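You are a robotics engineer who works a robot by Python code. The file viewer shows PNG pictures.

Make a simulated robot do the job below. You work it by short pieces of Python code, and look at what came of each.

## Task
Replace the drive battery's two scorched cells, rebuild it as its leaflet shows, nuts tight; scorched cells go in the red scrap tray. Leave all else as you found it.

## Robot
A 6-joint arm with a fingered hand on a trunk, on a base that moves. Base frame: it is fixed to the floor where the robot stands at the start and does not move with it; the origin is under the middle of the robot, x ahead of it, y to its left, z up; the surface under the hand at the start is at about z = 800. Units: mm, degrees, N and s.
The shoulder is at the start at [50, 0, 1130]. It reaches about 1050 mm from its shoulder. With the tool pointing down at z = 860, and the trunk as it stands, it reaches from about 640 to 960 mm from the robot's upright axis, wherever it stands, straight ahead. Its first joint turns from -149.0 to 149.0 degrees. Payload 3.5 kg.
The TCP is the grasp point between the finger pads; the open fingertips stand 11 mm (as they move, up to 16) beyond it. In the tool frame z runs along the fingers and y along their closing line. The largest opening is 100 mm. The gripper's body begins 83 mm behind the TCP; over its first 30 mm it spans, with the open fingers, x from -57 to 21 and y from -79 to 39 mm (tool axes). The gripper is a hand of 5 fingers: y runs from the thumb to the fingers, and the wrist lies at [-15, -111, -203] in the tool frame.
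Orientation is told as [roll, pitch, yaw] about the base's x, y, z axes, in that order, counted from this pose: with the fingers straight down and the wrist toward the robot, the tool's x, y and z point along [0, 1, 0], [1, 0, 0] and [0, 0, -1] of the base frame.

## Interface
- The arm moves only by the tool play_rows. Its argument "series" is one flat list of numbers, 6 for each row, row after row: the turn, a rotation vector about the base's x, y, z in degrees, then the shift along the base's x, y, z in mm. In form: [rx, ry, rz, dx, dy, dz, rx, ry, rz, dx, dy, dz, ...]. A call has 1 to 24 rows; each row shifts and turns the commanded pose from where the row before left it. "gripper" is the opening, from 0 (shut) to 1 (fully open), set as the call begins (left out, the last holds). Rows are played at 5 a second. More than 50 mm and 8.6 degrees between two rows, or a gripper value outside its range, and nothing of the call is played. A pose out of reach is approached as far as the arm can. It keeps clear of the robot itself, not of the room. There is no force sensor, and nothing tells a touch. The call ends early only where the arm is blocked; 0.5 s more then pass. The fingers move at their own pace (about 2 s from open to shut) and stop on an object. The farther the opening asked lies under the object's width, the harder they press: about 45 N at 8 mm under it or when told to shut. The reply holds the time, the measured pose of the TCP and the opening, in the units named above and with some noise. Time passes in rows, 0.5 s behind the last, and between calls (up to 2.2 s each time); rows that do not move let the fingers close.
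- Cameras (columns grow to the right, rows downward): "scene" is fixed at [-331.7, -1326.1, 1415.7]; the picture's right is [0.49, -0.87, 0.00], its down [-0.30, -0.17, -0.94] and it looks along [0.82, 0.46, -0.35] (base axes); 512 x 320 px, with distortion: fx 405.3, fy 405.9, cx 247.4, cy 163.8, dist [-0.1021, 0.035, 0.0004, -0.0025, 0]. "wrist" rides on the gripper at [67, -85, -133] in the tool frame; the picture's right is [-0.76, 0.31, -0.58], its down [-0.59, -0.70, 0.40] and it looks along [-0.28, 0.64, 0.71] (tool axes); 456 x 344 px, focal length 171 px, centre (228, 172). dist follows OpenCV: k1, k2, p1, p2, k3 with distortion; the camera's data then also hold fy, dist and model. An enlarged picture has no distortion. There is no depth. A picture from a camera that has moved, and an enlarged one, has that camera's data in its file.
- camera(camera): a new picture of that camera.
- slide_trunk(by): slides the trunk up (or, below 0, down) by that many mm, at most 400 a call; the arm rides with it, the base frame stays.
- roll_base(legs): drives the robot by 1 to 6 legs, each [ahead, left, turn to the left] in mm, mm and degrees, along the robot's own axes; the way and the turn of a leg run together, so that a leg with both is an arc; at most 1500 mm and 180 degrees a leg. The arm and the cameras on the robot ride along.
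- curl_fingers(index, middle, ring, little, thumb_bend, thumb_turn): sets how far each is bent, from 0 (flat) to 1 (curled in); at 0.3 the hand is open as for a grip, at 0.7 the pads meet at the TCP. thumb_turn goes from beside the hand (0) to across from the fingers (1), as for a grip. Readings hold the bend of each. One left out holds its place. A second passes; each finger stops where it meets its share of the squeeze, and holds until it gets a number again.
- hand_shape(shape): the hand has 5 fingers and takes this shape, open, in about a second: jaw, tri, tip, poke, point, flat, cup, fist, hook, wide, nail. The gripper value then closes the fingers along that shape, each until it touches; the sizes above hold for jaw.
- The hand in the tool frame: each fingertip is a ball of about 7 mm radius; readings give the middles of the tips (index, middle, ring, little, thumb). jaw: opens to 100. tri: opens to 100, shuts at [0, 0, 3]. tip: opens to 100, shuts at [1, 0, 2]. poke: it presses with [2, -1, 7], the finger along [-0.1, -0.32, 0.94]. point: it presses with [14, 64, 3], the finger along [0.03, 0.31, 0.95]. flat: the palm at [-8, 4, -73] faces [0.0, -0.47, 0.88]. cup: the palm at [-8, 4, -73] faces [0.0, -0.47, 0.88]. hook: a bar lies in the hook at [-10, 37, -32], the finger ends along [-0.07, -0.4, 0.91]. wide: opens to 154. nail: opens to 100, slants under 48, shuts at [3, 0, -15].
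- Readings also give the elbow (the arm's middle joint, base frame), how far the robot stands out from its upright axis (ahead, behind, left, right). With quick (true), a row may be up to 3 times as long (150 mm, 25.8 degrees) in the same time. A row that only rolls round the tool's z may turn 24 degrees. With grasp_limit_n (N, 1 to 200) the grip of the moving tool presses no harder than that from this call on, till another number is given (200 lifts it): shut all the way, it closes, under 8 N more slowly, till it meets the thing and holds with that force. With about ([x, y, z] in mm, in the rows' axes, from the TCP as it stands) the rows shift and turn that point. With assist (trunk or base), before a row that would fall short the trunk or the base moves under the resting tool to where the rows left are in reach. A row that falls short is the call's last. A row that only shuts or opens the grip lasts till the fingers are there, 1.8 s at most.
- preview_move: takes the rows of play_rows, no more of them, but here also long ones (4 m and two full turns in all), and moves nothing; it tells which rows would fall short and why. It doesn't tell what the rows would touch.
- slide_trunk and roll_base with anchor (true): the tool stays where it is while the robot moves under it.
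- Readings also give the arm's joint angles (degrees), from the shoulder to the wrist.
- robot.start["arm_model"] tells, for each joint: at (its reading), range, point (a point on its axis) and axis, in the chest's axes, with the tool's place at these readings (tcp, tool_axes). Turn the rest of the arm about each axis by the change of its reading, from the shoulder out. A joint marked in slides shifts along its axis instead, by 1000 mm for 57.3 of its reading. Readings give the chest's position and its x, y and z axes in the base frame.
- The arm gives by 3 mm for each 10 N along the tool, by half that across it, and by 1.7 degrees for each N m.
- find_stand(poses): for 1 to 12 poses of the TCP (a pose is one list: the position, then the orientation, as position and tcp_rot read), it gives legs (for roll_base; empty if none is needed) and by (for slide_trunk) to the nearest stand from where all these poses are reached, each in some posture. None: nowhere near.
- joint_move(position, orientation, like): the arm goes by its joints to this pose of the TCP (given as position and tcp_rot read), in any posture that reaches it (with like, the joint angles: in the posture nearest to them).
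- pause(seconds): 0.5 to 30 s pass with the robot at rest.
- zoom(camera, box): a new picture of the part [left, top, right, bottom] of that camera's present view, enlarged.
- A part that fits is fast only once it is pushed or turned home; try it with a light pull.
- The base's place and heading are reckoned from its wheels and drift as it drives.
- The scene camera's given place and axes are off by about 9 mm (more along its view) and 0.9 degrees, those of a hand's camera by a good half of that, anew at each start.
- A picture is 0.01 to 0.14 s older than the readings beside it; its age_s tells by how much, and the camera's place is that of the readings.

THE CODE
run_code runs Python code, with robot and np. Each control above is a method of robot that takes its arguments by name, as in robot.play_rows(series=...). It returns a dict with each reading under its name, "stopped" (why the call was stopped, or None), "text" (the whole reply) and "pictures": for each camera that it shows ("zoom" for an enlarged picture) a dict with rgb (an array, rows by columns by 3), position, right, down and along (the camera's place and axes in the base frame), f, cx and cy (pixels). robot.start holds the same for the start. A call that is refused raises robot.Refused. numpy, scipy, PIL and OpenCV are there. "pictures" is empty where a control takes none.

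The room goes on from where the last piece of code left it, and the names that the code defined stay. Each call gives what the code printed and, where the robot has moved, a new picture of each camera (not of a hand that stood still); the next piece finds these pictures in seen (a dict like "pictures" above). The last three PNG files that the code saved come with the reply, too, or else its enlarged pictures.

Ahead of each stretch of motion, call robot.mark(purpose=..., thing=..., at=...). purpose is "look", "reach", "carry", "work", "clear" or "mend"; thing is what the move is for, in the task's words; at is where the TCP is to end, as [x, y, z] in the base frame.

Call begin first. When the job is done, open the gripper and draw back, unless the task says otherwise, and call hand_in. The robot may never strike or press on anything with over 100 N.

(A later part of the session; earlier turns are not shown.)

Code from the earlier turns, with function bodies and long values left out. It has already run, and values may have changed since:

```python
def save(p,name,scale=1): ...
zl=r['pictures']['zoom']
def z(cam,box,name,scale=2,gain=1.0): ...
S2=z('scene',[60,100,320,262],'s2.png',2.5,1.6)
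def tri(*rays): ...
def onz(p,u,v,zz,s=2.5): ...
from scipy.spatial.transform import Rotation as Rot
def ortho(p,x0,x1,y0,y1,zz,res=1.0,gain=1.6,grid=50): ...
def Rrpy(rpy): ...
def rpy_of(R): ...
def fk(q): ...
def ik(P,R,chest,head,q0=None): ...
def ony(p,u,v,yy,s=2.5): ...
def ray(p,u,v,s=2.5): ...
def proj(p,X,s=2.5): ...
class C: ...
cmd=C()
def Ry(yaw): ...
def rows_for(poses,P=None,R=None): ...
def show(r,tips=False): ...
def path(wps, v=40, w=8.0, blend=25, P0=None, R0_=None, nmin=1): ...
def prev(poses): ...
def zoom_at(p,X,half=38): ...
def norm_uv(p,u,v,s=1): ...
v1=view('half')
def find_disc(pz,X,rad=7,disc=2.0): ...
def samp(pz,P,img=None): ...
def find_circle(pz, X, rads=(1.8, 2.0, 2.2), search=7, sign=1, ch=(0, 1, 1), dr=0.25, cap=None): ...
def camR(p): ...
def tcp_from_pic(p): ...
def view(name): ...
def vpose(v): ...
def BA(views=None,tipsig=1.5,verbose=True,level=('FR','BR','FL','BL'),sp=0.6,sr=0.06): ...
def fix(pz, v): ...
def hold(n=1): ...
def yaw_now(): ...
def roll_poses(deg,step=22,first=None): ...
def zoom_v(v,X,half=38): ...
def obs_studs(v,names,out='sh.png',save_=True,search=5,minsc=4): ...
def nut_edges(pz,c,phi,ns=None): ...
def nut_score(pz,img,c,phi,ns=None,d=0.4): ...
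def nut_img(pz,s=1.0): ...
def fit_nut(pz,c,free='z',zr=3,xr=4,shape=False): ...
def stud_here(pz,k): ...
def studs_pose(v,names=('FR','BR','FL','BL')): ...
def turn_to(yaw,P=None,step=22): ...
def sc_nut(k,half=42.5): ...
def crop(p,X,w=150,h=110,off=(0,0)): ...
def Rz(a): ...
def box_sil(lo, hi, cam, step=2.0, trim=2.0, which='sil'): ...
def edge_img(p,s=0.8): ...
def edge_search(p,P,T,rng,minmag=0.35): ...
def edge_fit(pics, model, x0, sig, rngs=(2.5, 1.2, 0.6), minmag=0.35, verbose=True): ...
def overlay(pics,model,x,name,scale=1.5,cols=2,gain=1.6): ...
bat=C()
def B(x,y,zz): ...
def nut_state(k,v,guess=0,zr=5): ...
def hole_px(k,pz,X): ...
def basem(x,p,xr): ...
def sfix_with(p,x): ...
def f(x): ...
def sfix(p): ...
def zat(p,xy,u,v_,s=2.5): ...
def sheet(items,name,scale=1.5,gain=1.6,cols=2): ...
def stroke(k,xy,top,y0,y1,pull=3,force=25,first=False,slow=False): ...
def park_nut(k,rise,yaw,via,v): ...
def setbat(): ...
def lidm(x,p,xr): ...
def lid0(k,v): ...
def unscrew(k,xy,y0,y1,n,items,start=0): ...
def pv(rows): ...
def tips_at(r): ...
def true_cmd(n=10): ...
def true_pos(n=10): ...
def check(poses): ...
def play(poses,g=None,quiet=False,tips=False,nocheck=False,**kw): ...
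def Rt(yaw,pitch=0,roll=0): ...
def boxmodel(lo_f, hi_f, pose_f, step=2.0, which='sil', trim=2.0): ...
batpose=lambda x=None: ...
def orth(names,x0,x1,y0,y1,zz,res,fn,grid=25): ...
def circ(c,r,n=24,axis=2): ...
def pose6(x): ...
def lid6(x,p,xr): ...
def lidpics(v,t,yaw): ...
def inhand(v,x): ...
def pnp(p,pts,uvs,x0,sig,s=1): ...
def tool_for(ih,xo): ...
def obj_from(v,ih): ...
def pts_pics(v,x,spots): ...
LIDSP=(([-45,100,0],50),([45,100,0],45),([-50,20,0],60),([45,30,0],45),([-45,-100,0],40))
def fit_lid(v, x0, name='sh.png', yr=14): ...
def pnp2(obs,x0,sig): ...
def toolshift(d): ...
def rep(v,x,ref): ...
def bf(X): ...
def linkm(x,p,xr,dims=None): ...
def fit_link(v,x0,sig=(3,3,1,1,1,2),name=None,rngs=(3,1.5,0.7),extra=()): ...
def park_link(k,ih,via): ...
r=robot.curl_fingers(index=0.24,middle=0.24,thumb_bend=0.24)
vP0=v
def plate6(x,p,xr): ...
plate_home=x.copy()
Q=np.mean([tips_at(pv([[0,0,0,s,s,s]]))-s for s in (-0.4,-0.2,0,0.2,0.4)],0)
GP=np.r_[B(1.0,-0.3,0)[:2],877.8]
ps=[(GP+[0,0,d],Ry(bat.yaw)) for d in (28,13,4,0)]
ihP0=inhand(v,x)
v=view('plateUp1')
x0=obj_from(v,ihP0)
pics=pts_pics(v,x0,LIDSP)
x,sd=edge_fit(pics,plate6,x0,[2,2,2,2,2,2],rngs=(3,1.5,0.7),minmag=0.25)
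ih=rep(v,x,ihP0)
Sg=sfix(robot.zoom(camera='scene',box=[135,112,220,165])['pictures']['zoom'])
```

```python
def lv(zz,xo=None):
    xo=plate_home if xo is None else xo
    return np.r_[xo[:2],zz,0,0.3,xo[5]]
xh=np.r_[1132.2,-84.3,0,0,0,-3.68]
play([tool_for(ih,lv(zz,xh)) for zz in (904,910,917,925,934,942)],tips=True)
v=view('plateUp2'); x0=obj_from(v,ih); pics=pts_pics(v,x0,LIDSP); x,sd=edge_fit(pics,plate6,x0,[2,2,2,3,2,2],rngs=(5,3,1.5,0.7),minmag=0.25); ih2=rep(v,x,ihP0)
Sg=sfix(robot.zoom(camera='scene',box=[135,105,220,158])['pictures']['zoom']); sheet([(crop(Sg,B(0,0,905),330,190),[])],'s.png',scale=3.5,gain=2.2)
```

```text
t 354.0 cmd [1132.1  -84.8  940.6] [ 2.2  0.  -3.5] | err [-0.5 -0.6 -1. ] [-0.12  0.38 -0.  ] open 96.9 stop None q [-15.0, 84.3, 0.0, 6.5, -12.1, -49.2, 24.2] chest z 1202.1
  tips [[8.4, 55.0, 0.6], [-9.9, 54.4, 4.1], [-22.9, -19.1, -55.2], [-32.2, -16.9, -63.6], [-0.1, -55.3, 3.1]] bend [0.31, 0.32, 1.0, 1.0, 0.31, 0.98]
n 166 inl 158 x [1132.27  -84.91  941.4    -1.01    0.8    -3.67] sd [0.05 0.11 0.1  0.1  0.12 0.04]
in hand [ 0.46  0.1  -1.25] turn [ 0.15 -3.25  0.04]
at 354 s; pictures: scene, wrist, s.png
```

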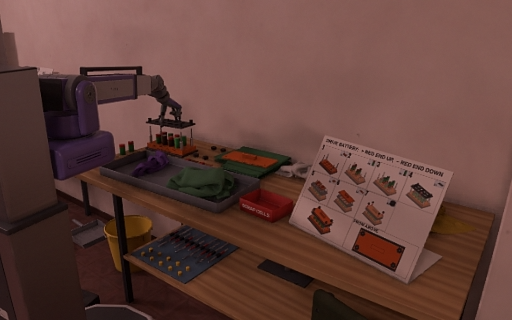

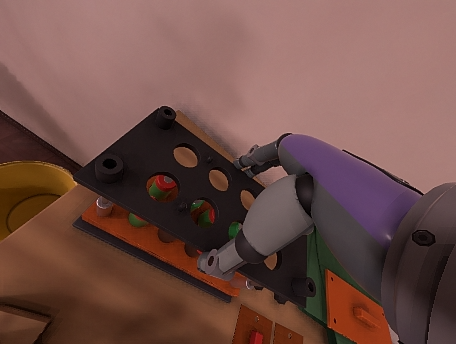

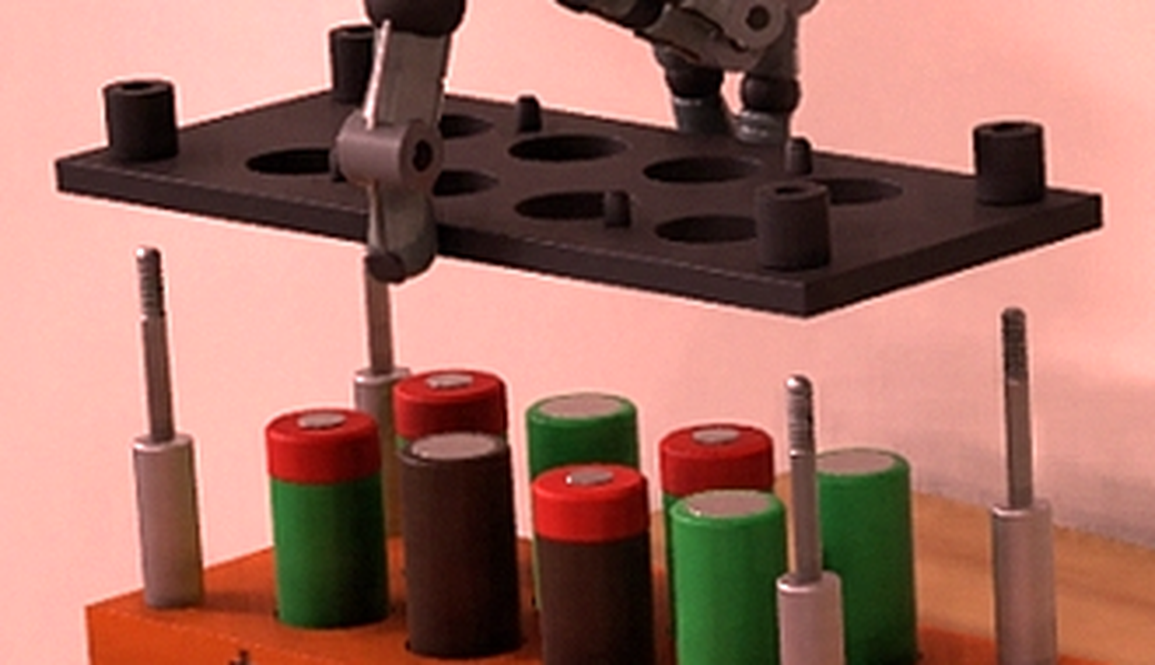

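```python
ih=ih2
PLP=np.array([1197,-275,817+8,0,0,-93.6])
ps=path([tool_for(ih,[1145,-170,945,0,0,-40]),tool_for(ih,[1175,-272,942,0,0,-88]),tool_for(ih,PLP+[-2,-1,80,0,0,0]),tool_for(ih,PLP+[0,0,20,0,0,0])],v=30,w=7,blend=16)
play(ps,tips=True)
PLSP=(([-45,100,0],50),([45,100,0],45),([-50,20,0],60),([45,30,0],45),([-45,-100,0],40))
v=view('plateHover'); x0=obj_from(v,ih); pf=fix(v['pic'],v); x0,_=edge_fit([pf],plate6,x0,[2,2,2,4,2,2],rngs=(6,4,2.5),minmag=0.25)
pics=pts_pics(v,x0,PLSP); x,sd=edge_fit(pics,plate6,x0,[2,2,2,3,2,2],rngs=(3,1.5,0.7),minmag=0.25); ih2=rep(v,x,ihP0); overlay(pics,plate6,x,'sh.png',scale=0.7,cols=3,gain=2.2)
Sg=sfix(z('scene',[170,122,255,175],'s.png',2,2.0))
```

```text
t 358.0 cmd [1196.6 -274.9  843.7] [  3.1  -0.4 -93.4] | err [-2.2  0.5  0.3] [ 0.19  0.29 -0.03] open 96.9 stop None q [-7.2, 77.9, 0.0, 15.3, -37.2, -84.5, 107.4] chest z 1202.1
  tips [[8.4, 55.0, 0.6], [-8.3, 53.9, 3.6], [-22.9, -19.1, -55.2], [-32.2, -16.9, -63.6], [0.7, -55.2, 2.5]] bend [0.32, 0.32, 1.0, 1.0, 0.31, 0.98]
n 199 inl 123 x [1196.6  -275.3   844.9    -1.47   -0.49  -93.75] sd [0.11 0.05 0.09 0.09 0.11 0.03]
n 168 inl 160 x [1196.13 -275.1   845.09   -0.91    0.16  -93.62] sd [0.11 0.05 0.09 0.11 0.12 0.04]
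in hand [ 0.89  0.05 -1.06] turn [ 0.15 -3.79  0.04]
at 358 s; pictures: scene, wrist, sh.png, s.png
```

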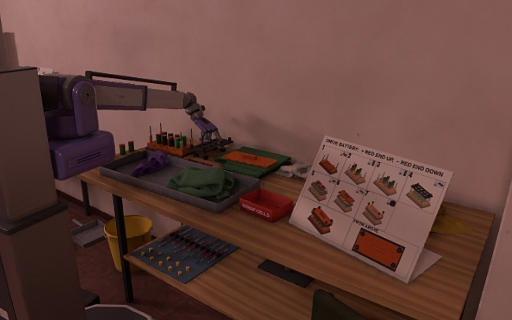

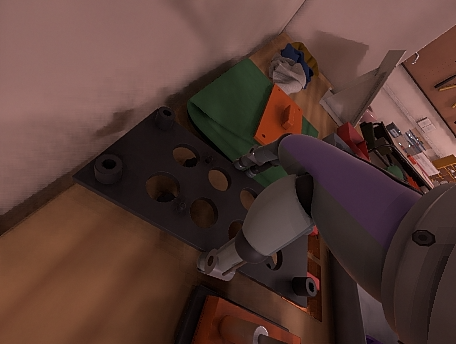

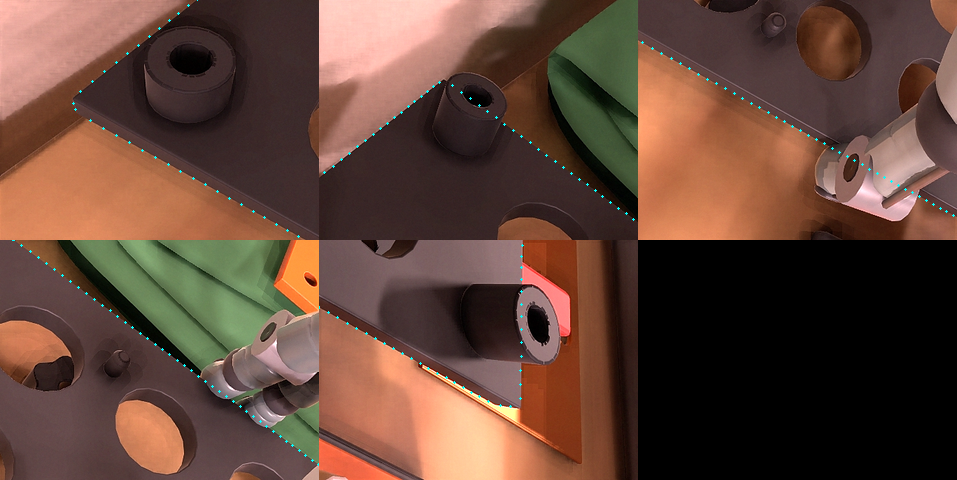

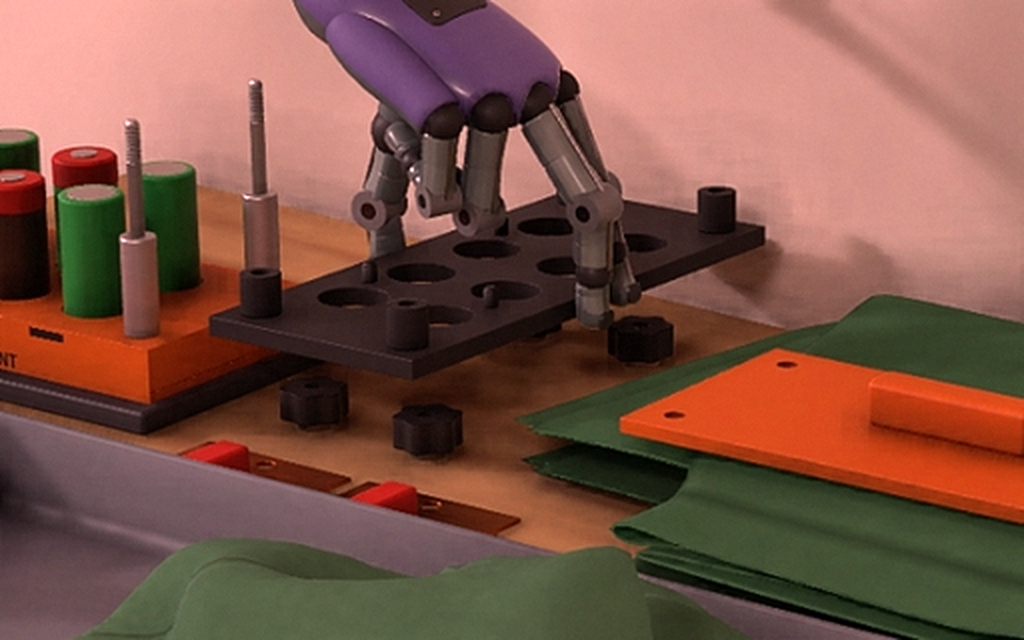

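```python
ih=(ih2[0],(ih[1]+ih2[1])/2)
PLP=np.array([1197,-275,824,0.2,0.2,-93.6])
play([tool_for(ih,PLP+[0,0,d,0,0,0]) for d in (13,6,2.5,0.5,-0.6)],tips=True)
v=view('plateDown'); v['load']=1; x0=obj_from(v,ih)
pics=pts_pics(v,x0,PLSP); x,sd=edge_fit(pics,plate6,x0,[2,2,2,3,2,2],rngs=(3,1.5,0.7),minmag=0.25); rep(v,x,ih)
Sg=sfix(robot.zoom(camera='scene',box=[170,122,255,175])['pictures']['zoom']); sheet([(crop(Sg,[1190,-275,830],330,190),[])],'s.png',scale=3,gain=2.2)
```

```text
t 359.2 cmd [1196.4 -274.9  822.2] [  3.8  -0.2 -93.4] | err [-0.1 -0.3  0.3] [-0.02  0.05 -0.03] open 96.9 stop None q [-7.3, 76.3, 0.0, 15.4, -37.5, -82.4, 109.1] chest z 1202.4
  tips [[8.4, 55.0, 0.6], [-8.3, 53.9, 3.6], [-22.9, -19.1, -55.2], [-32.2, -16.9, -63.6], [0.7, -55.2, 2.5]] bend [0.32, 0.32, 1.0, 1.0, 0.31, 0.98]
n 163 inl 155 x [1196.86 -275.06  824.27    0.13    0.19  -93.59] sd [0.11 0.05 0.09 0.11 0.12 0.04]
in hand [ 0.89  0.05 -1.02] turn [0.01 0.01 0.01]
at 359 s; pictures: scene, wrist, s.png
```

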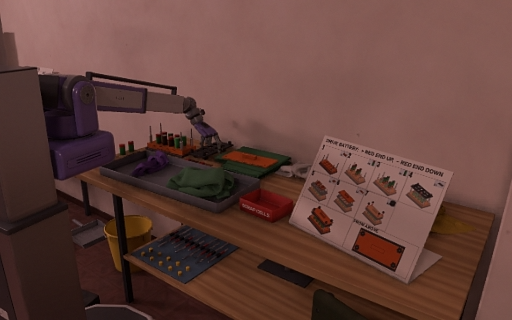

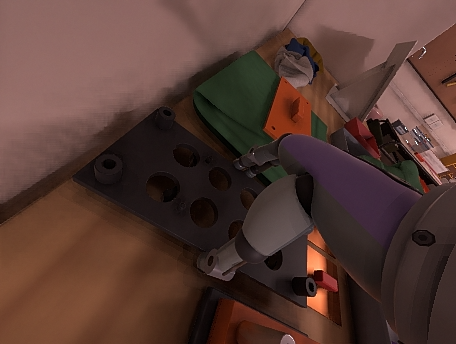

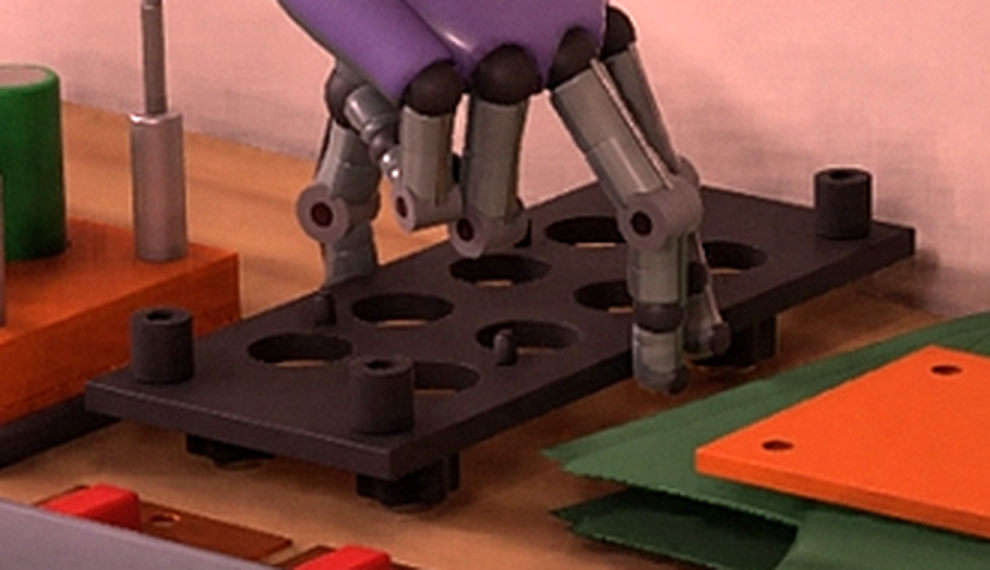

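```python
plate_grip=(cmd.P.copy(),cmd.R.copy())
robot.mark(purpose='clear',thing='black plate',at=(cmd.P+[0,0,45]).tolist())
r=robot.curl_fingers(index=0.25,middle=0.27,thumb_bend=0.24); cmd.r=r; show(r,True)
play([(cmd.P+[0,0,d],cmd.R) for d in (4,14,30)],tips=True)
v=view('plateLeft'); pics=pts_pics(v,x,PLSP); x,sd=edge_fit(pics,plate6,x,[2,2,2,1,1,2],rngs=(3,1.5,0.7),minmag=0.25); plate_park=x.copy()
Sg=sfix(robot.zoom(camera='scene',box=[135,112,220,165])['pictures']['zoom']); sheet([(crop(Sg,B(0,0,860),330,190),[])],'s.png',scale=3.5,gain=2.0); Scells=Sg
```

```text
t 360.3 cmd [1196.4 -274.9  822.2] [  3.8  -0.2 -93.4] | err [1.  0.9 0.2] [-0.02  0.05 -0.03] open 106.9 stop None q [-7.3, 76.2, 0.0, 15.5, -37.5, -82.3, 109.1] chest z 1202.4
  tips [[7.2, 62.2, -3.1], [-9.4, 62.3, 1.6], [-22.9, -19.1, -55.2], [-32.2, -16.9, -63.6], [-1.8, -58.9, 2.6]] bend [0.26, 0.27, 1.0, 1.0, 0.22, 0.99]
t 361.3 cmd [1196.4 -274.9  852.2] [  3.8  -0.2 -93.4] | err [ 0.9 -0.5  0.4] [-0.02  0.05 -0.03] open 108.0 stop None q [-7.2, 78.5, 0.0, 15.1, -37.3, -84.1, 107.7] chest z 1202.4
  tips [[7.0, 63.0, -3.1], [-11.6, 62.3, 2.6], [-22.9, -19.1, -55.2], [-32.2, -16.9, -63.6], [-1.8, -58.9, 2.6]] bend [0.25, 0.27, 1.0, 1.0, 0.21, 0.99]
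n 184 inl 180 x [1196.42 -275.63  824.55    0.23    0.32  -92.75] sd [0.09 0.04 0.09 0.1  0.12 0.04]
at 361 s; pictures: scene, wrist, s.png
```

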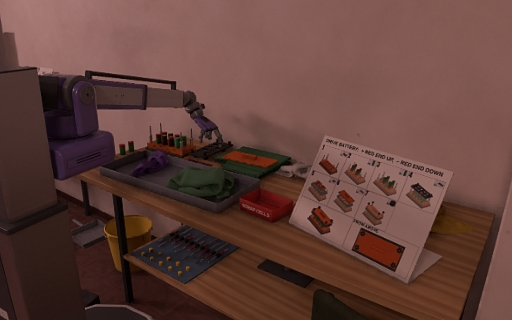

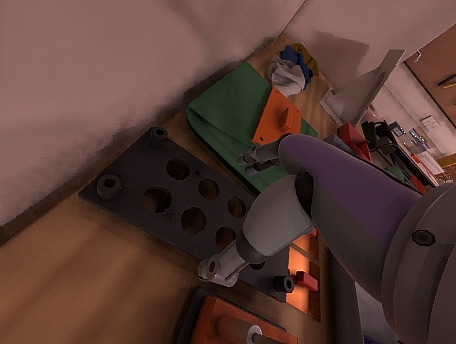

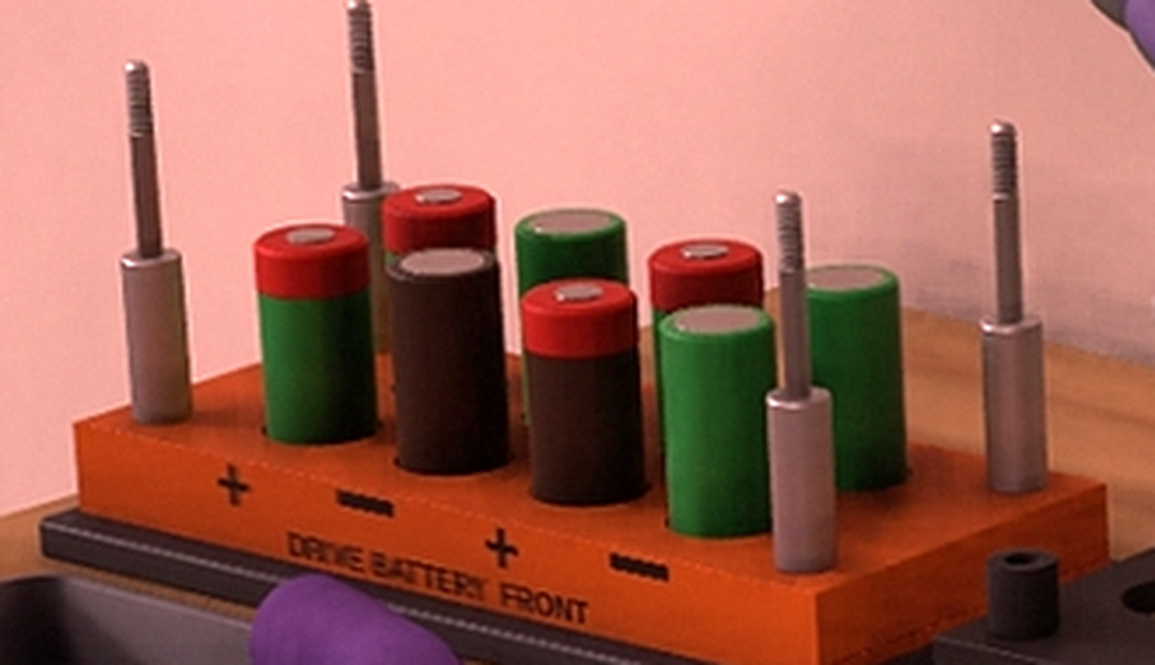

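```python
St=sfix(z('scene',[225,165,335,234],'s.png',2.5,2.0))
pf=fix(vP0['pic'],vP0)
for name,uv in {'c1F':(153,199),'c1B':(174,170),'c2F':(189,221),'c2B':(204,190),'c3F':(218,238),'c3B':(229,208)}.items(): print(name,bf(onz(pf,*uv,879.5,1)))
```

```text
c1F [-21.09  63.71 879.5 ]
c1B [ 20.67  63.59 879.5 ]
c2F [-21.08  19.71 879.5 ]
c2B [ 21.63  20.36 879.5 ]
c3F [-20.36 -20.39 879.5 ]
c3B [ 20.86 -20.87 879.5 ]
at 361 s; pictures: s.png
```

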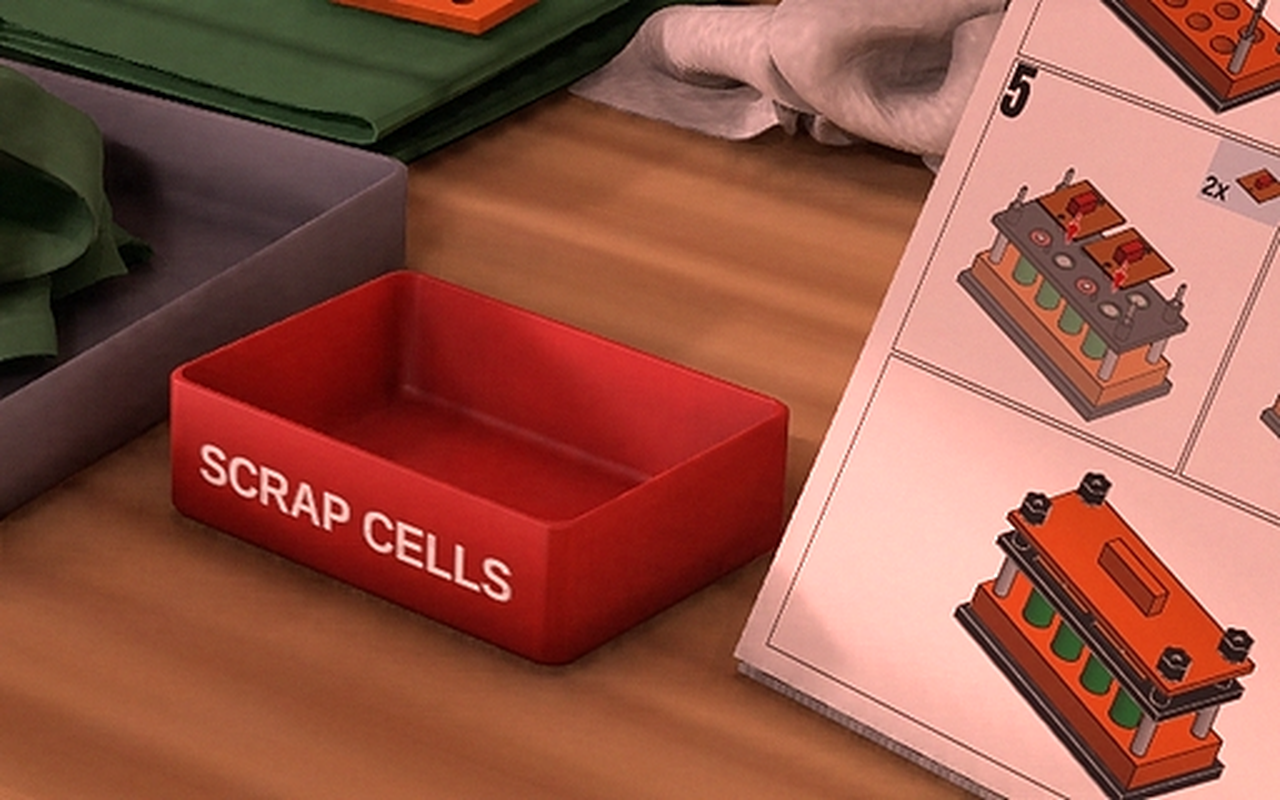

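```python
b=[onz(St,*uv,801) for uv in [(172,508),(553,667),(784,545)]]; print(b, zat(St,b[1],553,524), zat(St,b[0],172,375))
hz=zat(St,b[1],553,524)[0]
rim=np.array([onz(St,*uv,hz) for uv in [(168,375),(553,526),(793,408),(405,268)]]); print(rim,rim.mean(0)); SCR=rim.mean(0)
print('floor',zat(St,rim[3]+[-3,-3,0],408,392))
print('leaflet foot',onz(St,737,668,801))
zl2=sfix(zl); print('leaflet top',[ony(zl2,307,43,yy,2) for yy in (-880,-900)])
print('green heap',tri(ray(sfix(S2),700,335),ray(fix(v1['pic'],v1),295,265,1)))
def cellxy(col,row='F'): return B(-21 if row=='F' else 21,63-42*(col-1),0)[:2]
psi=bat.yaw-45
G=np.r_[cellxy(3),872.5]
robot.mark(purpose='reach',thing='scorched cell',at=G.tolist())
play(path([([1196,-272,945],Ry(-88)),([1135,-140,950],Ry(-58)),(G+[0,0,62],Ry(psi))],w=8.3,blend=22),g=1.0,quiet=True)
r=robot.hand_shape(shape='tip'); cmd.r=r
play([(G+[0,0,d],Ry(psi)) for d in (56,46,36,28,24,22)],g=0.38,tips=True)
v=view('overC3'); vC3=v
pz=zoom_v(v,np.r_[cellxy(3),879.5],half=60); sheet([(pz,[tuple(proj(pz,np.r_[cellxy(c,r_),879.5],1)) for c in(1,2,3,4) for r_ in 'FB'])],'sh.png',scale=2)
```

```text
[array([ 743.05, -701.18,  801.  ]), array([ 711.27, -842.33,  801.  ]), array([ 812.38, -867.82,  801.  ])] (np.float64(844.9060782868344), np.float64(1.2477519520176215)) (np.float64(844.2456637800686), np.float64(0.02723647670965105))
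[[ 741.21 -700.88  844.91]
 [ 709.64 -841.74  844.91]
 [ 812.91 -868.25  844.91]
 [ 846.13 -724.    844.91]] [ 777.47 -783.71  844.91]
floor (np.float64(804.7267815099798), np.float64(0.3882333850565192))
leaflet foot [ 736.43 -886.65  801.  ]
leaflet top [array([1053.32, -880.  , 1012.7 ]), array([ 992.3 , -900.  , 1030.57])]
green heap (array([ 935.84, -436.87,  855.91]), [32.51556282508909, 32.5155628250891])
t 366.3 cmd [1109.1 -103.8  894.5] [  0.    0.  -48.5] | err [ 0.2 -0.3 -0.1] [ 0.12 -0.29 -0.28] open 38.7 stop None q [-21.2, 80.3, 0.0, 8.2, -36.8, -70.1, 79.8] chest z 1202.7
  tips [[0.4, 22.2, 3.3], [-8.9, -12.2, -34.4], [-23.2, -17.6, -41.4], [-32.9, -15.9, -50.1], [0.1, -27.9, 3.7]] bend [0.57, 0.92, 0.94, 0.96, 0.53, 1.0]
at 366 s; pictures: scene, wrist, sh.png
```

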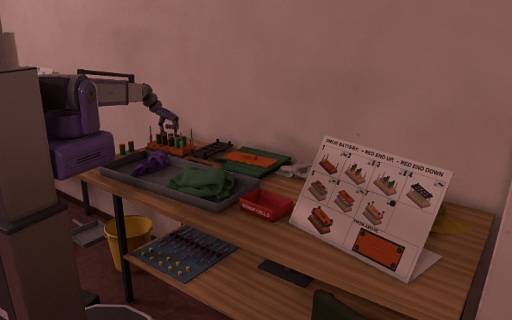

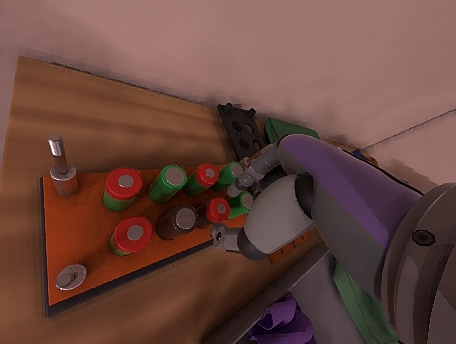

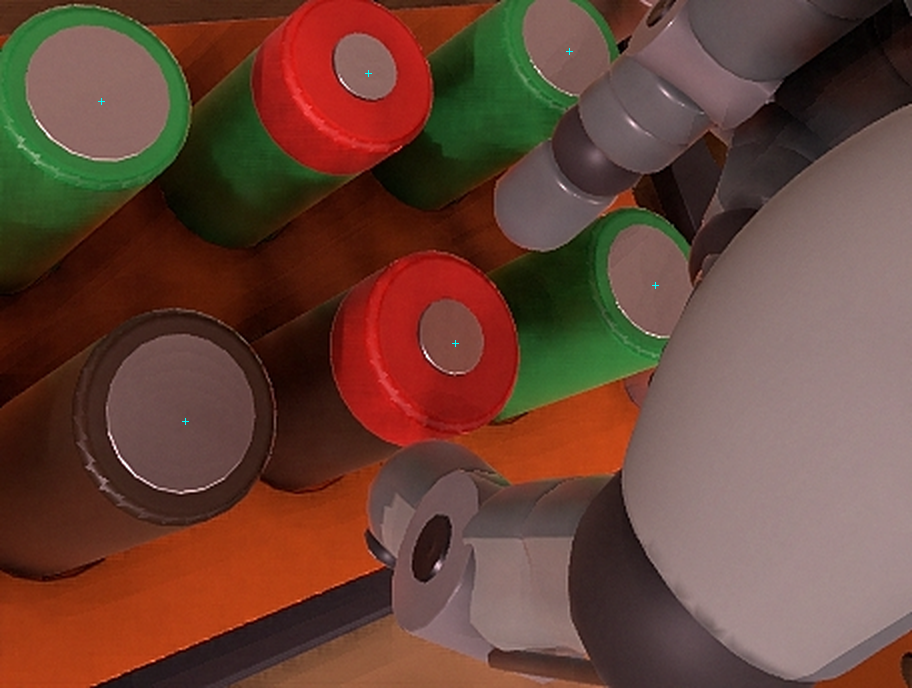

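```python
def term(v,X,plus,pz=None,search=4):
    pz=pz or zoom_v(v,X); c,rr,sc=find_circle(pz,np.array(X,float),rads=(5,5.5,6) if plus else (9,9.5,10),search=search,ch=(0,0,2),dr=0.4); return c,rr,sc
CT={}
for c in (1,2,3,4):
    for r_ in 'FB':
        X=np.r_[cellxy(c,r_),880.0 if c%2 else 879.5]; cc,rr,sc=term(v,X,c%2); CT[c,r_]=cc; print(c,r_,bf(cc).round(2),round(rr,2),round(sc,1))
P,R=vpose(v); ct=R.T@(CT[3,'F']-P); print('cell in tool',ct)
d=cmd.R@np.array([ct[0]-0.3,ct[1]+0.8,0]); G=np.r_[(cmd.P+d)[:2],871.5]; print(G)
play([(G+[0,0,dd],Ry(psi)) for dd in (17,8,2.5,0)],quiet=True)
play(hold(1),g=0,grasp_limit_n=15,tips=True)
robot.mark(purpose='work',thing='scorched cell',at=(G+[0,0,28]).tolist())
play(hold(2)+[(G+[0,0,dd],Ry(psi)) for dd in (2,5,10,18,28)],tips=True)
v=view('C3up')
Sg=sfix(robot.zoom(camera='scene',box=[135,112,220,165])['pictures']['zoom']); sheet([(zoom_v(v,cmd.P,half=50),[]),(crop(Sg,B(0,0,880),280,230),[])],'s.png',scale=1.8,gain=2.0)
```

```text
1 F [-19.88  63.47 880.  ] 5.5 9.4
1 B [ 22.18  63.37 880.  ] 5.5 10.3
2 F [-19.86  21.22 879.5 ] 9.6 9.2
2 B [ 22.35  21.08 879.5 ] 9.6 7.9
3 F [-19.99 -20.29 880.  ] 5.5 8.1
3 B [ 22.02 -20.49 880.  ] 5.45 8.9
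4 F [-20.01 -62.79 879.5 ] 9.5 4.9
4 B [ 22.19 -62.88 879.5 ] 9.5 5.3
cell in tool [ 1.22  0.02 14.16]
[1110.33 -103.82  871.5 ]
t 369.1 cmd [1110.3 -103.8  871.5] [  0.    0.  -48.5] | err [-1.4 -0.2 -0.2] [ 0.12 -0.29 -0.28] open 18.5 stop None q [-21.2, 78.2, 0.0, 8.5, -37.3, -68.4, 81.1] chest z 1202.7
  tips [[2.7, 16.5, 3.8], [-7.7, -14.9, -40.7], [-22.9, -19.5, -47.3], [-31.8, -17.7, -57.2], [0.1, -19.7, 2.5]] bend [0.62, 0.96, 0.97, 1.0, 0.61, 1.0]
t 371.0 cmd [1110.3 -103.8  899.5] [  0.    0.  -48.5] | err [-1.  -0.7  0.5] [ 0.12 -0.29 -0.28] open 19.0 stop None q [-21.1, 80.8, 0.0, 8.2, -36.7, -70.4, 79.4] chest z 1202.7
  tips [[1.9, 15.6, 3.1], [-8.0, -15.7, -48.8], [-23.4, -19.2, -55.0], [-32.2, -16.5, -62.0], [0.4, -19.3, 3.1]] bend [0.62, 1.0, 1.0, 1.0, 0.61, 1.0]
at 371 s; pictures: scene, wrist, s.png
```

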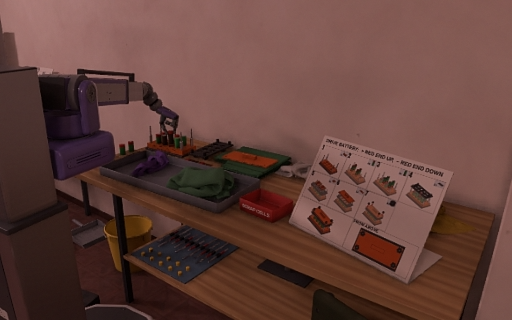

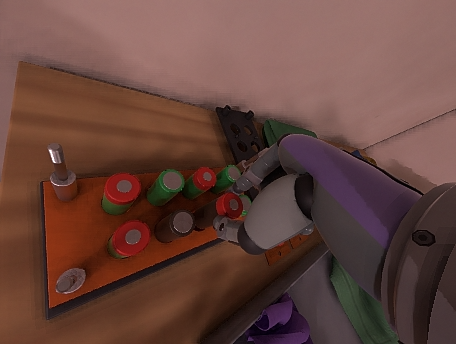

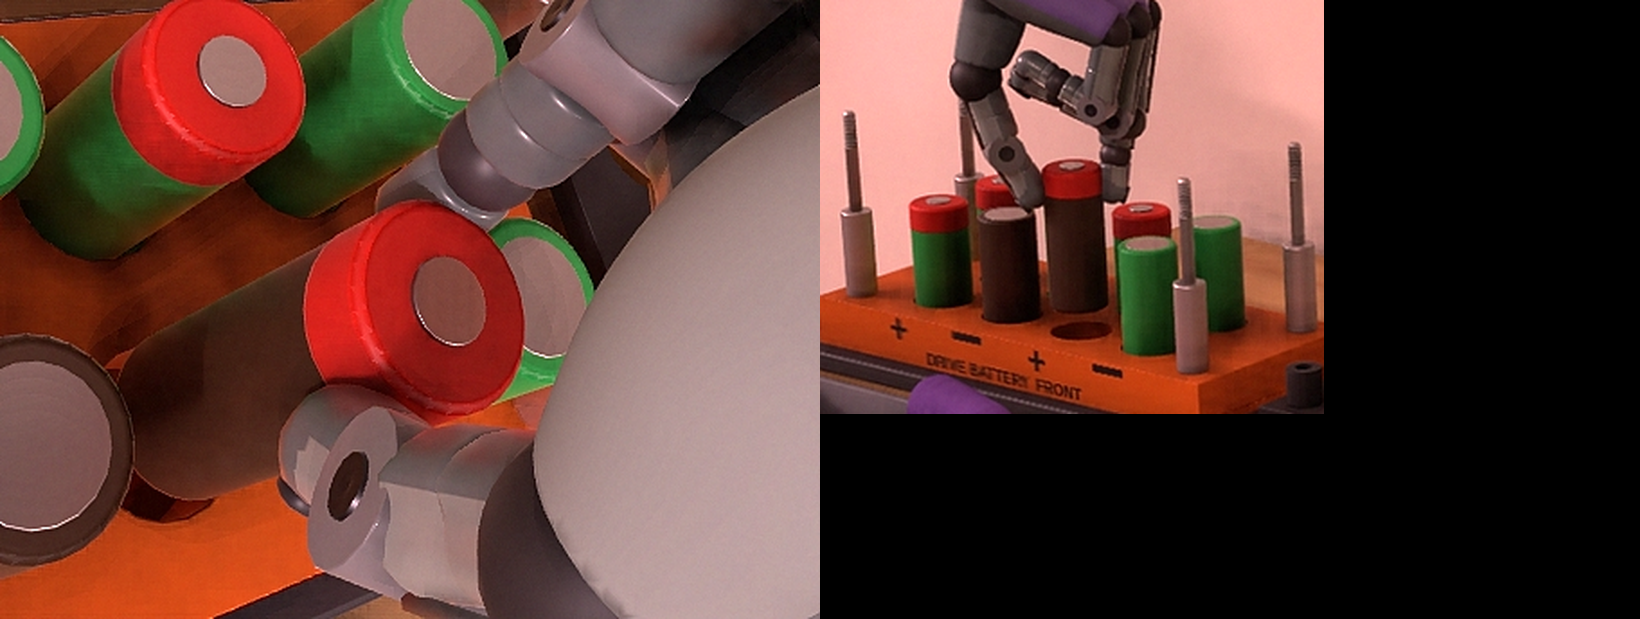

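```python
SP=[np.array([781.,-797]),np.array([790.,-752])]
robot.mark(purpose='carry',thing='scorched cell',at=[SP[0][0],SP[0][1],860])
def to_scrap(X):
    P=cmd.P
    ps=path([([P[0]-2,P[1],950],Ry(psi)),([1055,P[1]-55,965],Ry(psi)),([1040,-420,965],Ry(psi)),([935,-660,960],Ry(psi)),([X[0]+6,X[1]+4,950],Ry(psi)),([X[0],X[1],915],Ry(psi))],v=42,blend=28)
    play(ps,tips=True)
to_scrap(SP[0])
v=view('overScrap'); pz=zoom_v(v,[780,-785,830],half=70)
Sg=sfix(robot.zoom(camera='scene',box=[225,150,335,219])['pictures']['zoom'])
pts=[np.r_[SP[0],803],np.r_[SP[1],803]]+list(rim)
sheet([(pz,[tuple(proj(pz,q,1)) for q in pts]),(Sg,[tuple(proj(Sg,q,1)) for q in pts+[cmd.P]])],'s.png',scale=1.5,gain=2.0)
```

```text
t 376.8 cmd [ 781. -797.  915.] [  0.    0.  -48.5] | err [ 0.9 -0.4  1. ] [ 0.15  0.13 -0.28] open 20.6 stop None q [62.2, 81.1, 0.0, 3.3, 11.3, -45.6, -18.9] chest z 1201.9
  tips [[1.8, 15.8, 4.2], [-8.0, -15.7, -48.8], [-23.4, -19.2, -55.0], [-31.7, -17.3, -63.3], [2.1, -18.7, 3.0]] bend [0.62, 1.0, 1.0, 1.0, 0.61, 1.0]
at 377 s; pictures: scene, wrist, s.png
```

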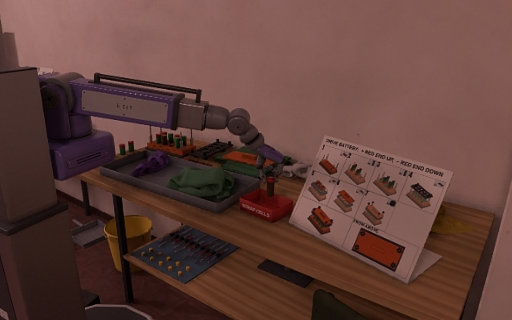

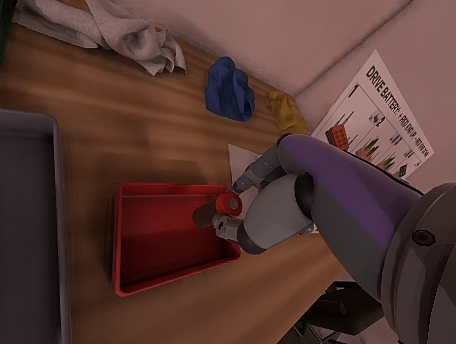

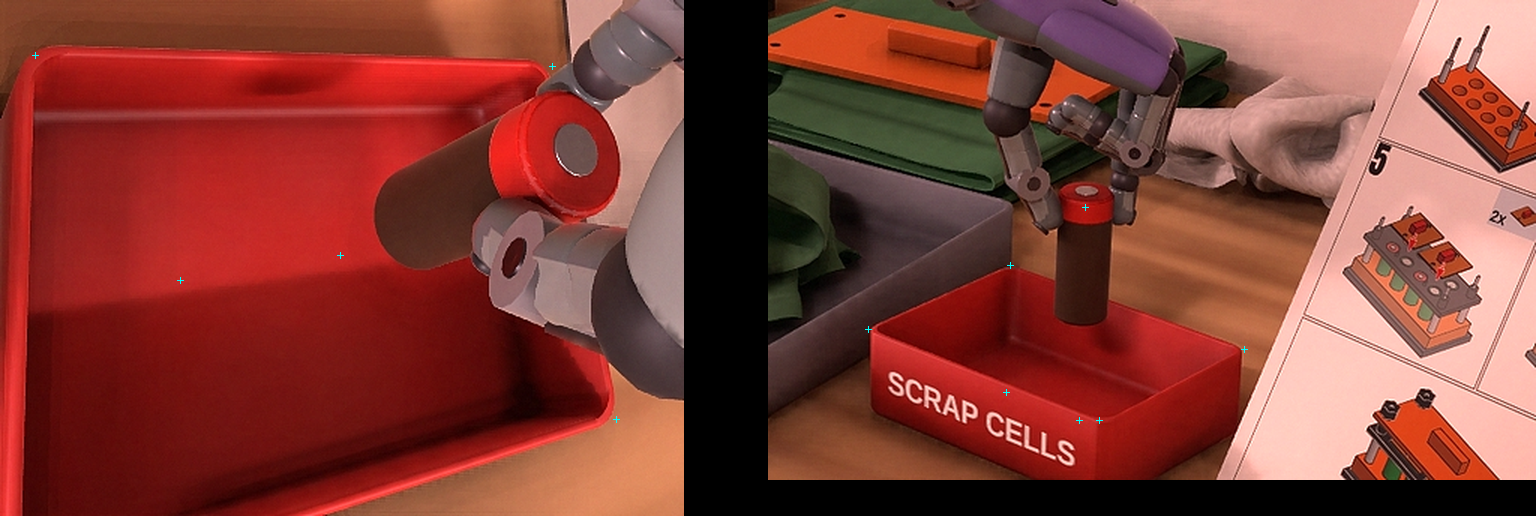

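```python
CR=13.0; CL=65.0
def cell_axes(x):
    R=Rot.from_rotvec([x[3],x[4],0],degrees=True).as_matrix(); return R
def make_cell(R0=np.eye(3),plus_top=True,freeL=False):
    # x: centre of the "top" end, tilt about R0's x and y; R0's z points from the far end to the top end
    def m(x,p,xr):
        def parts(xx):
            R=R0@cell_axes(xx); return R,np.array(xx[:3]),(xx[5] if freeL else CL)
        R,t,L=parts(xr); c=R.T@(p['position']-t); d=np.hypot(c[0],c[1]); ph=np.arctan2(c[1],c[0]); al=np.arccos(min(1,CR/d))
        P=[];T=[];F=[]
        for sg in (1,-1):
            a=ph+sg*al
            for f_ in np.linspace(0.05,0.95,24): P.append([CR*np.cos(a),CR*np.sin(a),0]); T.append([0,0,1]); F.append(f_)
        def arc(a0,a1,r,zz,f_,n):
            for a in np.linspace(a0,a1,n): P.append([r*np.cos(a),r*np.sin(a),zz]); T.append([-np.sin(a),np.cos(a),0]); F.append(f_)
        near=(ph-al+0.25,ph+al-0.25); far=(ph+al+0.25,ph+2*np.pi-al-0.25)
        arc(*(far if c[2]>0 else near),CR-0.35,-0.35,0,14); arc(*(far if c[2]<-L else near),CR-0.35,0.35,1,14)
        if c[2]>15: arc(0,2*np.pi*23/24,5.5 if plus_top else 9.55,0.7 if plus_top else 0.2,0,24)
        if c[2]<-L-15: arc(0,2*np.pi*23/24,9.55 if plus_top else 5.5,-0.2 if plus_top else -0.7,1,24)
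        R,t,L=parts(x); P=np.array(P,float); P[:,2]-=np.array(F)*L
        return P@R.T+t,np.array(T,float)@R.T
    return m
cm=make_cell(freeL=True)
pz=zoom_v(v,cmd.P-[0,0,22],half=42); Sg=sfix(robot.zoom(camera='scene',box=[230,160,315,213])['pictures']['zoom'])
P,R=vpose(v)
x,sd=edge_fit([pz,Sg],cm,np.r_[P+[0,0,8],0,0,65],[3,3,3,4,4,3],rngs=(3,2,1),minmag=0.25); print(x[:3]-P)
x1,sd=edge_fit([pz],cm,np.r_[P+[0,0,8],0,0,65],[3,3,3,4,4,.01],rngs=(3,2,1),minmag=0.25); print(x1[:3]-P)
overlay([pz,Sg],cm,x,'sh.png',scale=1.3)
```

```text
n 194 inl 148 x [ 781.8  -796.38  922.92    1.31   -0.14   64.42] sd [0.06 0.06 0.06 0.1  0.1  0.11]
[0.74 1.14 7.32]
n 93 inl 82 x [ 781.7  -795.99  923.19    0.96   -0.18   65.  ] sd [0.07 0.42 0.47 0.22 0.1  0.01]
[0.64 1.53 7.59]
at 377 s; pictures: sh.png
```

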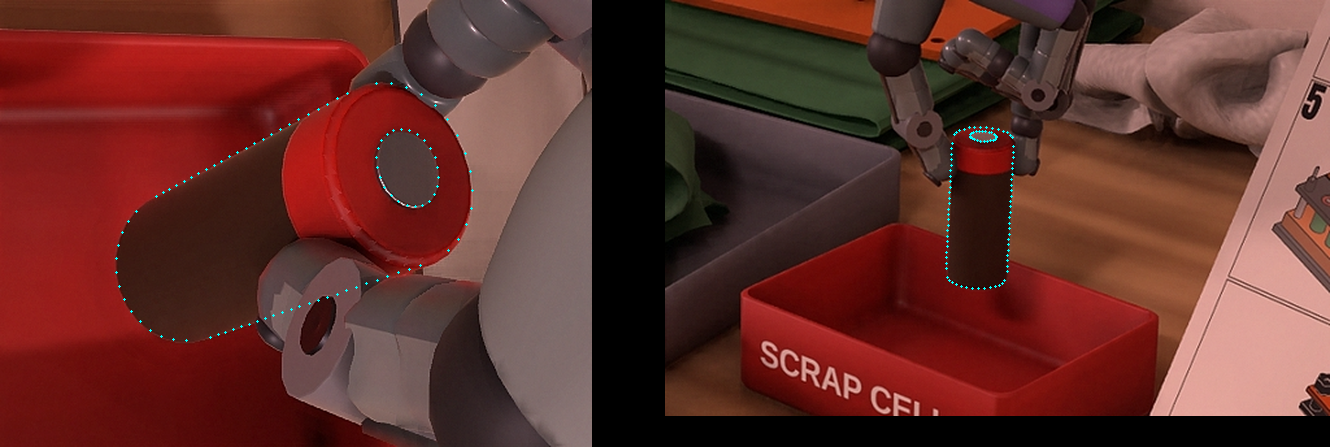

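```python
CL=64.4
def drop_in_scrap(X,zc):
    play([(np.r_[X,zc+d],Ry(psi)) for d in (38,18,7,2.5,0)])
    robot.mark(purpose='clear',thing='scorched cell',at=[X[0],X[1],zc+35])
    play(hold(1)+[(cmd.P+[0,0,d],cmd.R) for d in (10,35)],g=0.42,quiet=True)
drop_in_scrap(SP[0],859.8)
v=view('scrap1'); cm=make_cell(); pz=zoom_v(v,np.r_[SP[0],845],half=42); x,sd=edge_fit([pz],cm,np.r_[SP[0],868,0,0],[3,3,3,1,1],rngs=(3,2,1),minmag=0.25)
G=np.r_[CT[2,'F'][:2],871.5]+cmd.R@[-0.3,0.8,0]
robot.mark(purpose='reach',thing='scorched cell',at=G.tolist())
ps=path([([790,-790,935],Ry(psi)),([935,-660,945],Ry(psi)),([1040,-420,950],Ry(psi)),([1075,-150,950],Ry(psi)),(G+[-4,-6,60],Ry(psi)),(G+[0,0,23],Ry(psi))],v=45,blend=28)
play(ps,g=0.40,tips=True)
v=view('overC2'); cc,rr,sc=term(v,CT[2,'F'],0); P,R=vpose(v); ct=R.T@(cc-P); print(bf(cc),sc,'cell in tool',ct)
pz2=zoom_v(v,np.r_[cellxy(3),850],half=60); sheet([(pz,[]),(pz2,[tuple(proj(pz2,np.r_[cellxy(3),832],1))])],'sh.png',scale=1.3)
```

```text
t 378.0 cmd [ 781.  -797.   859.8] [  0.    0.  -48.5] | err [-0.4 -0.5  1. ] [ 0.15  0.13 -0.28] open 20.6 stop None q [62.3, 75.4, 0.0, 3.9, 12.7, -40.0, -20.8] chest z 1202.0
n 99 inl 92 x [ 781.58 -793.09  868.91   -0.1    -0.1 ] sd [0.06 0.34 0.48 0.18 0.09]
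t 385.6 cmd [1113.1  -62.5  894.5] [  0.    0.  -48.5] | err [ 0.1 -0.5 -0.5] [ 0.08  0.21 -0.28] open 41.3 stop None q [-24.5, 80.7, 0.0, 9.4, -37.0, -72.5, 82.1] chest z 1202.1
  tips [[0.1, 26.5, 3.8], [-8.9, -11.7, -32.2], [-23.7, -17.0, -40.8], [-32.5, -16.4, -48.7], [-0.8, -28.0, 3.2]] bend [0.53, 0.91, 0.94, 0.96, 0.53, 1.0]
[-21.66  21.11 879.5 ] 7.894263376116203 cell in tool [-0.84 -2.25 14.73]
at 386 s; pictures: scene, wrist, sh.png
```

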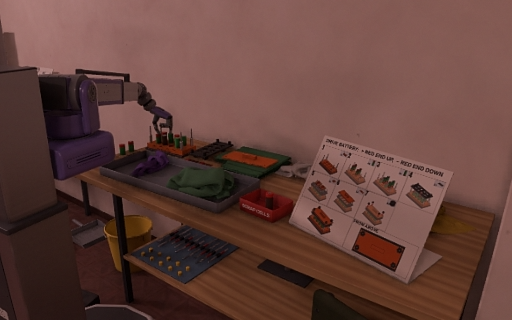

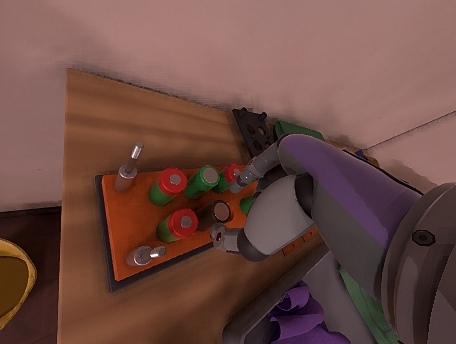

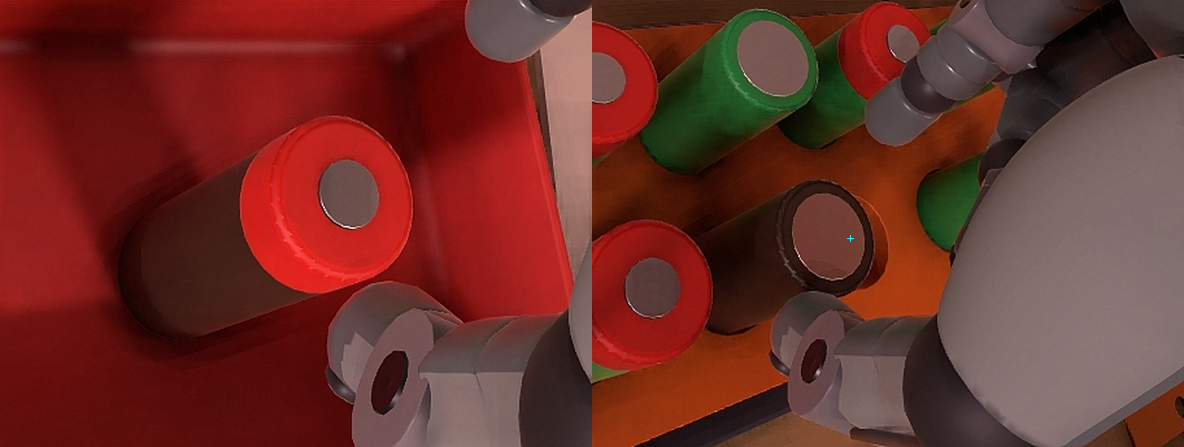

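```python
d=cmd.R@np.array([ct[0]-0.3,ct[1]+0.8,0]); G=np.r_[(cmd.P+d)[:2],871.5]; print(G)
play([(G+[0,0,dd],Ry(psi)) for dd in (17,8,2.5,0)],quiet=True)
play(hold(1),g=0,grasp_limit_n=15,tips=True)
robot.mark(purpose='carry',thing='scorched cell',at=[SP[1][0],SP[1][1],860])
play(hold(2)+[(G+[0,0,dd],Ry(psi)) for dd in (2,5,10,18,28)],tips=True)
v=view('C2up'); P,R=vpose(v); cmn=make_cell(plus_top=False); pz=zoom_v(v,cmd.P-[0,0,22],half=42)
x,sd=edge_fit([pz],cmn,np.r_[P+[0,0,7.5],0,0],[3,3,2,3,3],rngs=(2.5,1.5,1),minmag=0.25); print(x[:3]-P)
assert np.linalg.norm(x[:3]-P-[0,0,7.5])<4
to_scrap(SP[1])
v=view('overScrap2'); P,R=vpose(v); pz=zoom_v(v,cmd.P-[0,0,22],half=42); Sg=sfix(robot.zoom(camera='scene',box=[230,160,315,213])['pictures']['zoom'])
x,sd=edge_fit([pz,Sg],cmn,np.r_[P+[0,0,7.5],0,0],[3,3,2,3,3],rngs=(2.5,1.5,1),minmag=0.25); print(x[:3]-P)
overlay([pz,Sg],cmn,x,'sh.png',scale=1.2)
```

```text
[1111.31  -62.22  871.5 ]
t 388.7 cmd [1111.3  -62.2  871.5] [  0.    0.  -48.5] | err [ 0.5 -2.  -0.2] [ 0.08  0.21 -0.28] open 19.7 stop None q [-24.6, 78.6, 0.0, 9.5, -37.4, -70.9, 83.4] chest z 1202.1
  tips [[1.0, 15.9, 3.1], [-8.3, -15.7, -41.0], [-23.8, -18.4, -48.4], [-31.1, -18.1, -57.1], [0.7, -18.8, 3.1]] bend [0.62, 0.97, 0.98, 1.0, 0.62, 1.0]
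t 390.5 cmd [1111.3  -62.2  899.5] [  0.    0.  -48.5] | err [ 0.8 -0.1 -0.1] [ 0.08  0.21 -0.28] open 20.0 stop None q [-24.6, 81.1, 0.0, 9.2, -36.9, -72.9, 81.8] chest z 1202.1
  tips [[1.0, 15.9, 3.1], [-8.0, -15.5, -49.3], [-23.0, -19.1, -55.7], [-31.0, -17.5, -61.8], [0.7, -18.8, 3.1]] bend [0.62, 1.0, 1.0, 1.0, 0.62, 1.0]
n 94 inl 80 x [1112.9   -60.93  907.34    0.61    0.85] sd [0.06 0.32 0.35 0.2  0.1 ]
[1.71 1.57 7.5 ]
t 396.2 cmd [ 790. -752.  915.] [  0.    0.  -48.5] | err [-1.   0.7  0.4] [ 0.15  0.13 -0.28] open 20.0 stop None q [58.9, 80.4, 0.0, 1.3, 8.8, -44.3, -14.5] chest z 1202.4
  tips [[1.0, 15.9, 3.1], [-8.0, -15.5, -49.3], [-23.0, -19.1, -55.7], [-31.0, -17.5, -61.8], [1.4, -18.3, 2.8]] bend [0.62, 1.0, 1.0, 1.0, 0.62, 1.0]
n 191 inl 127 x [ 792.   -749.37  922.68    0.81    0.5 ] sd [0.05 0.06 0.05 0.11 0.1 ]
[2.54 2.5  7.63]
at 396 s; pictures: scene, wrist, sh.png
```

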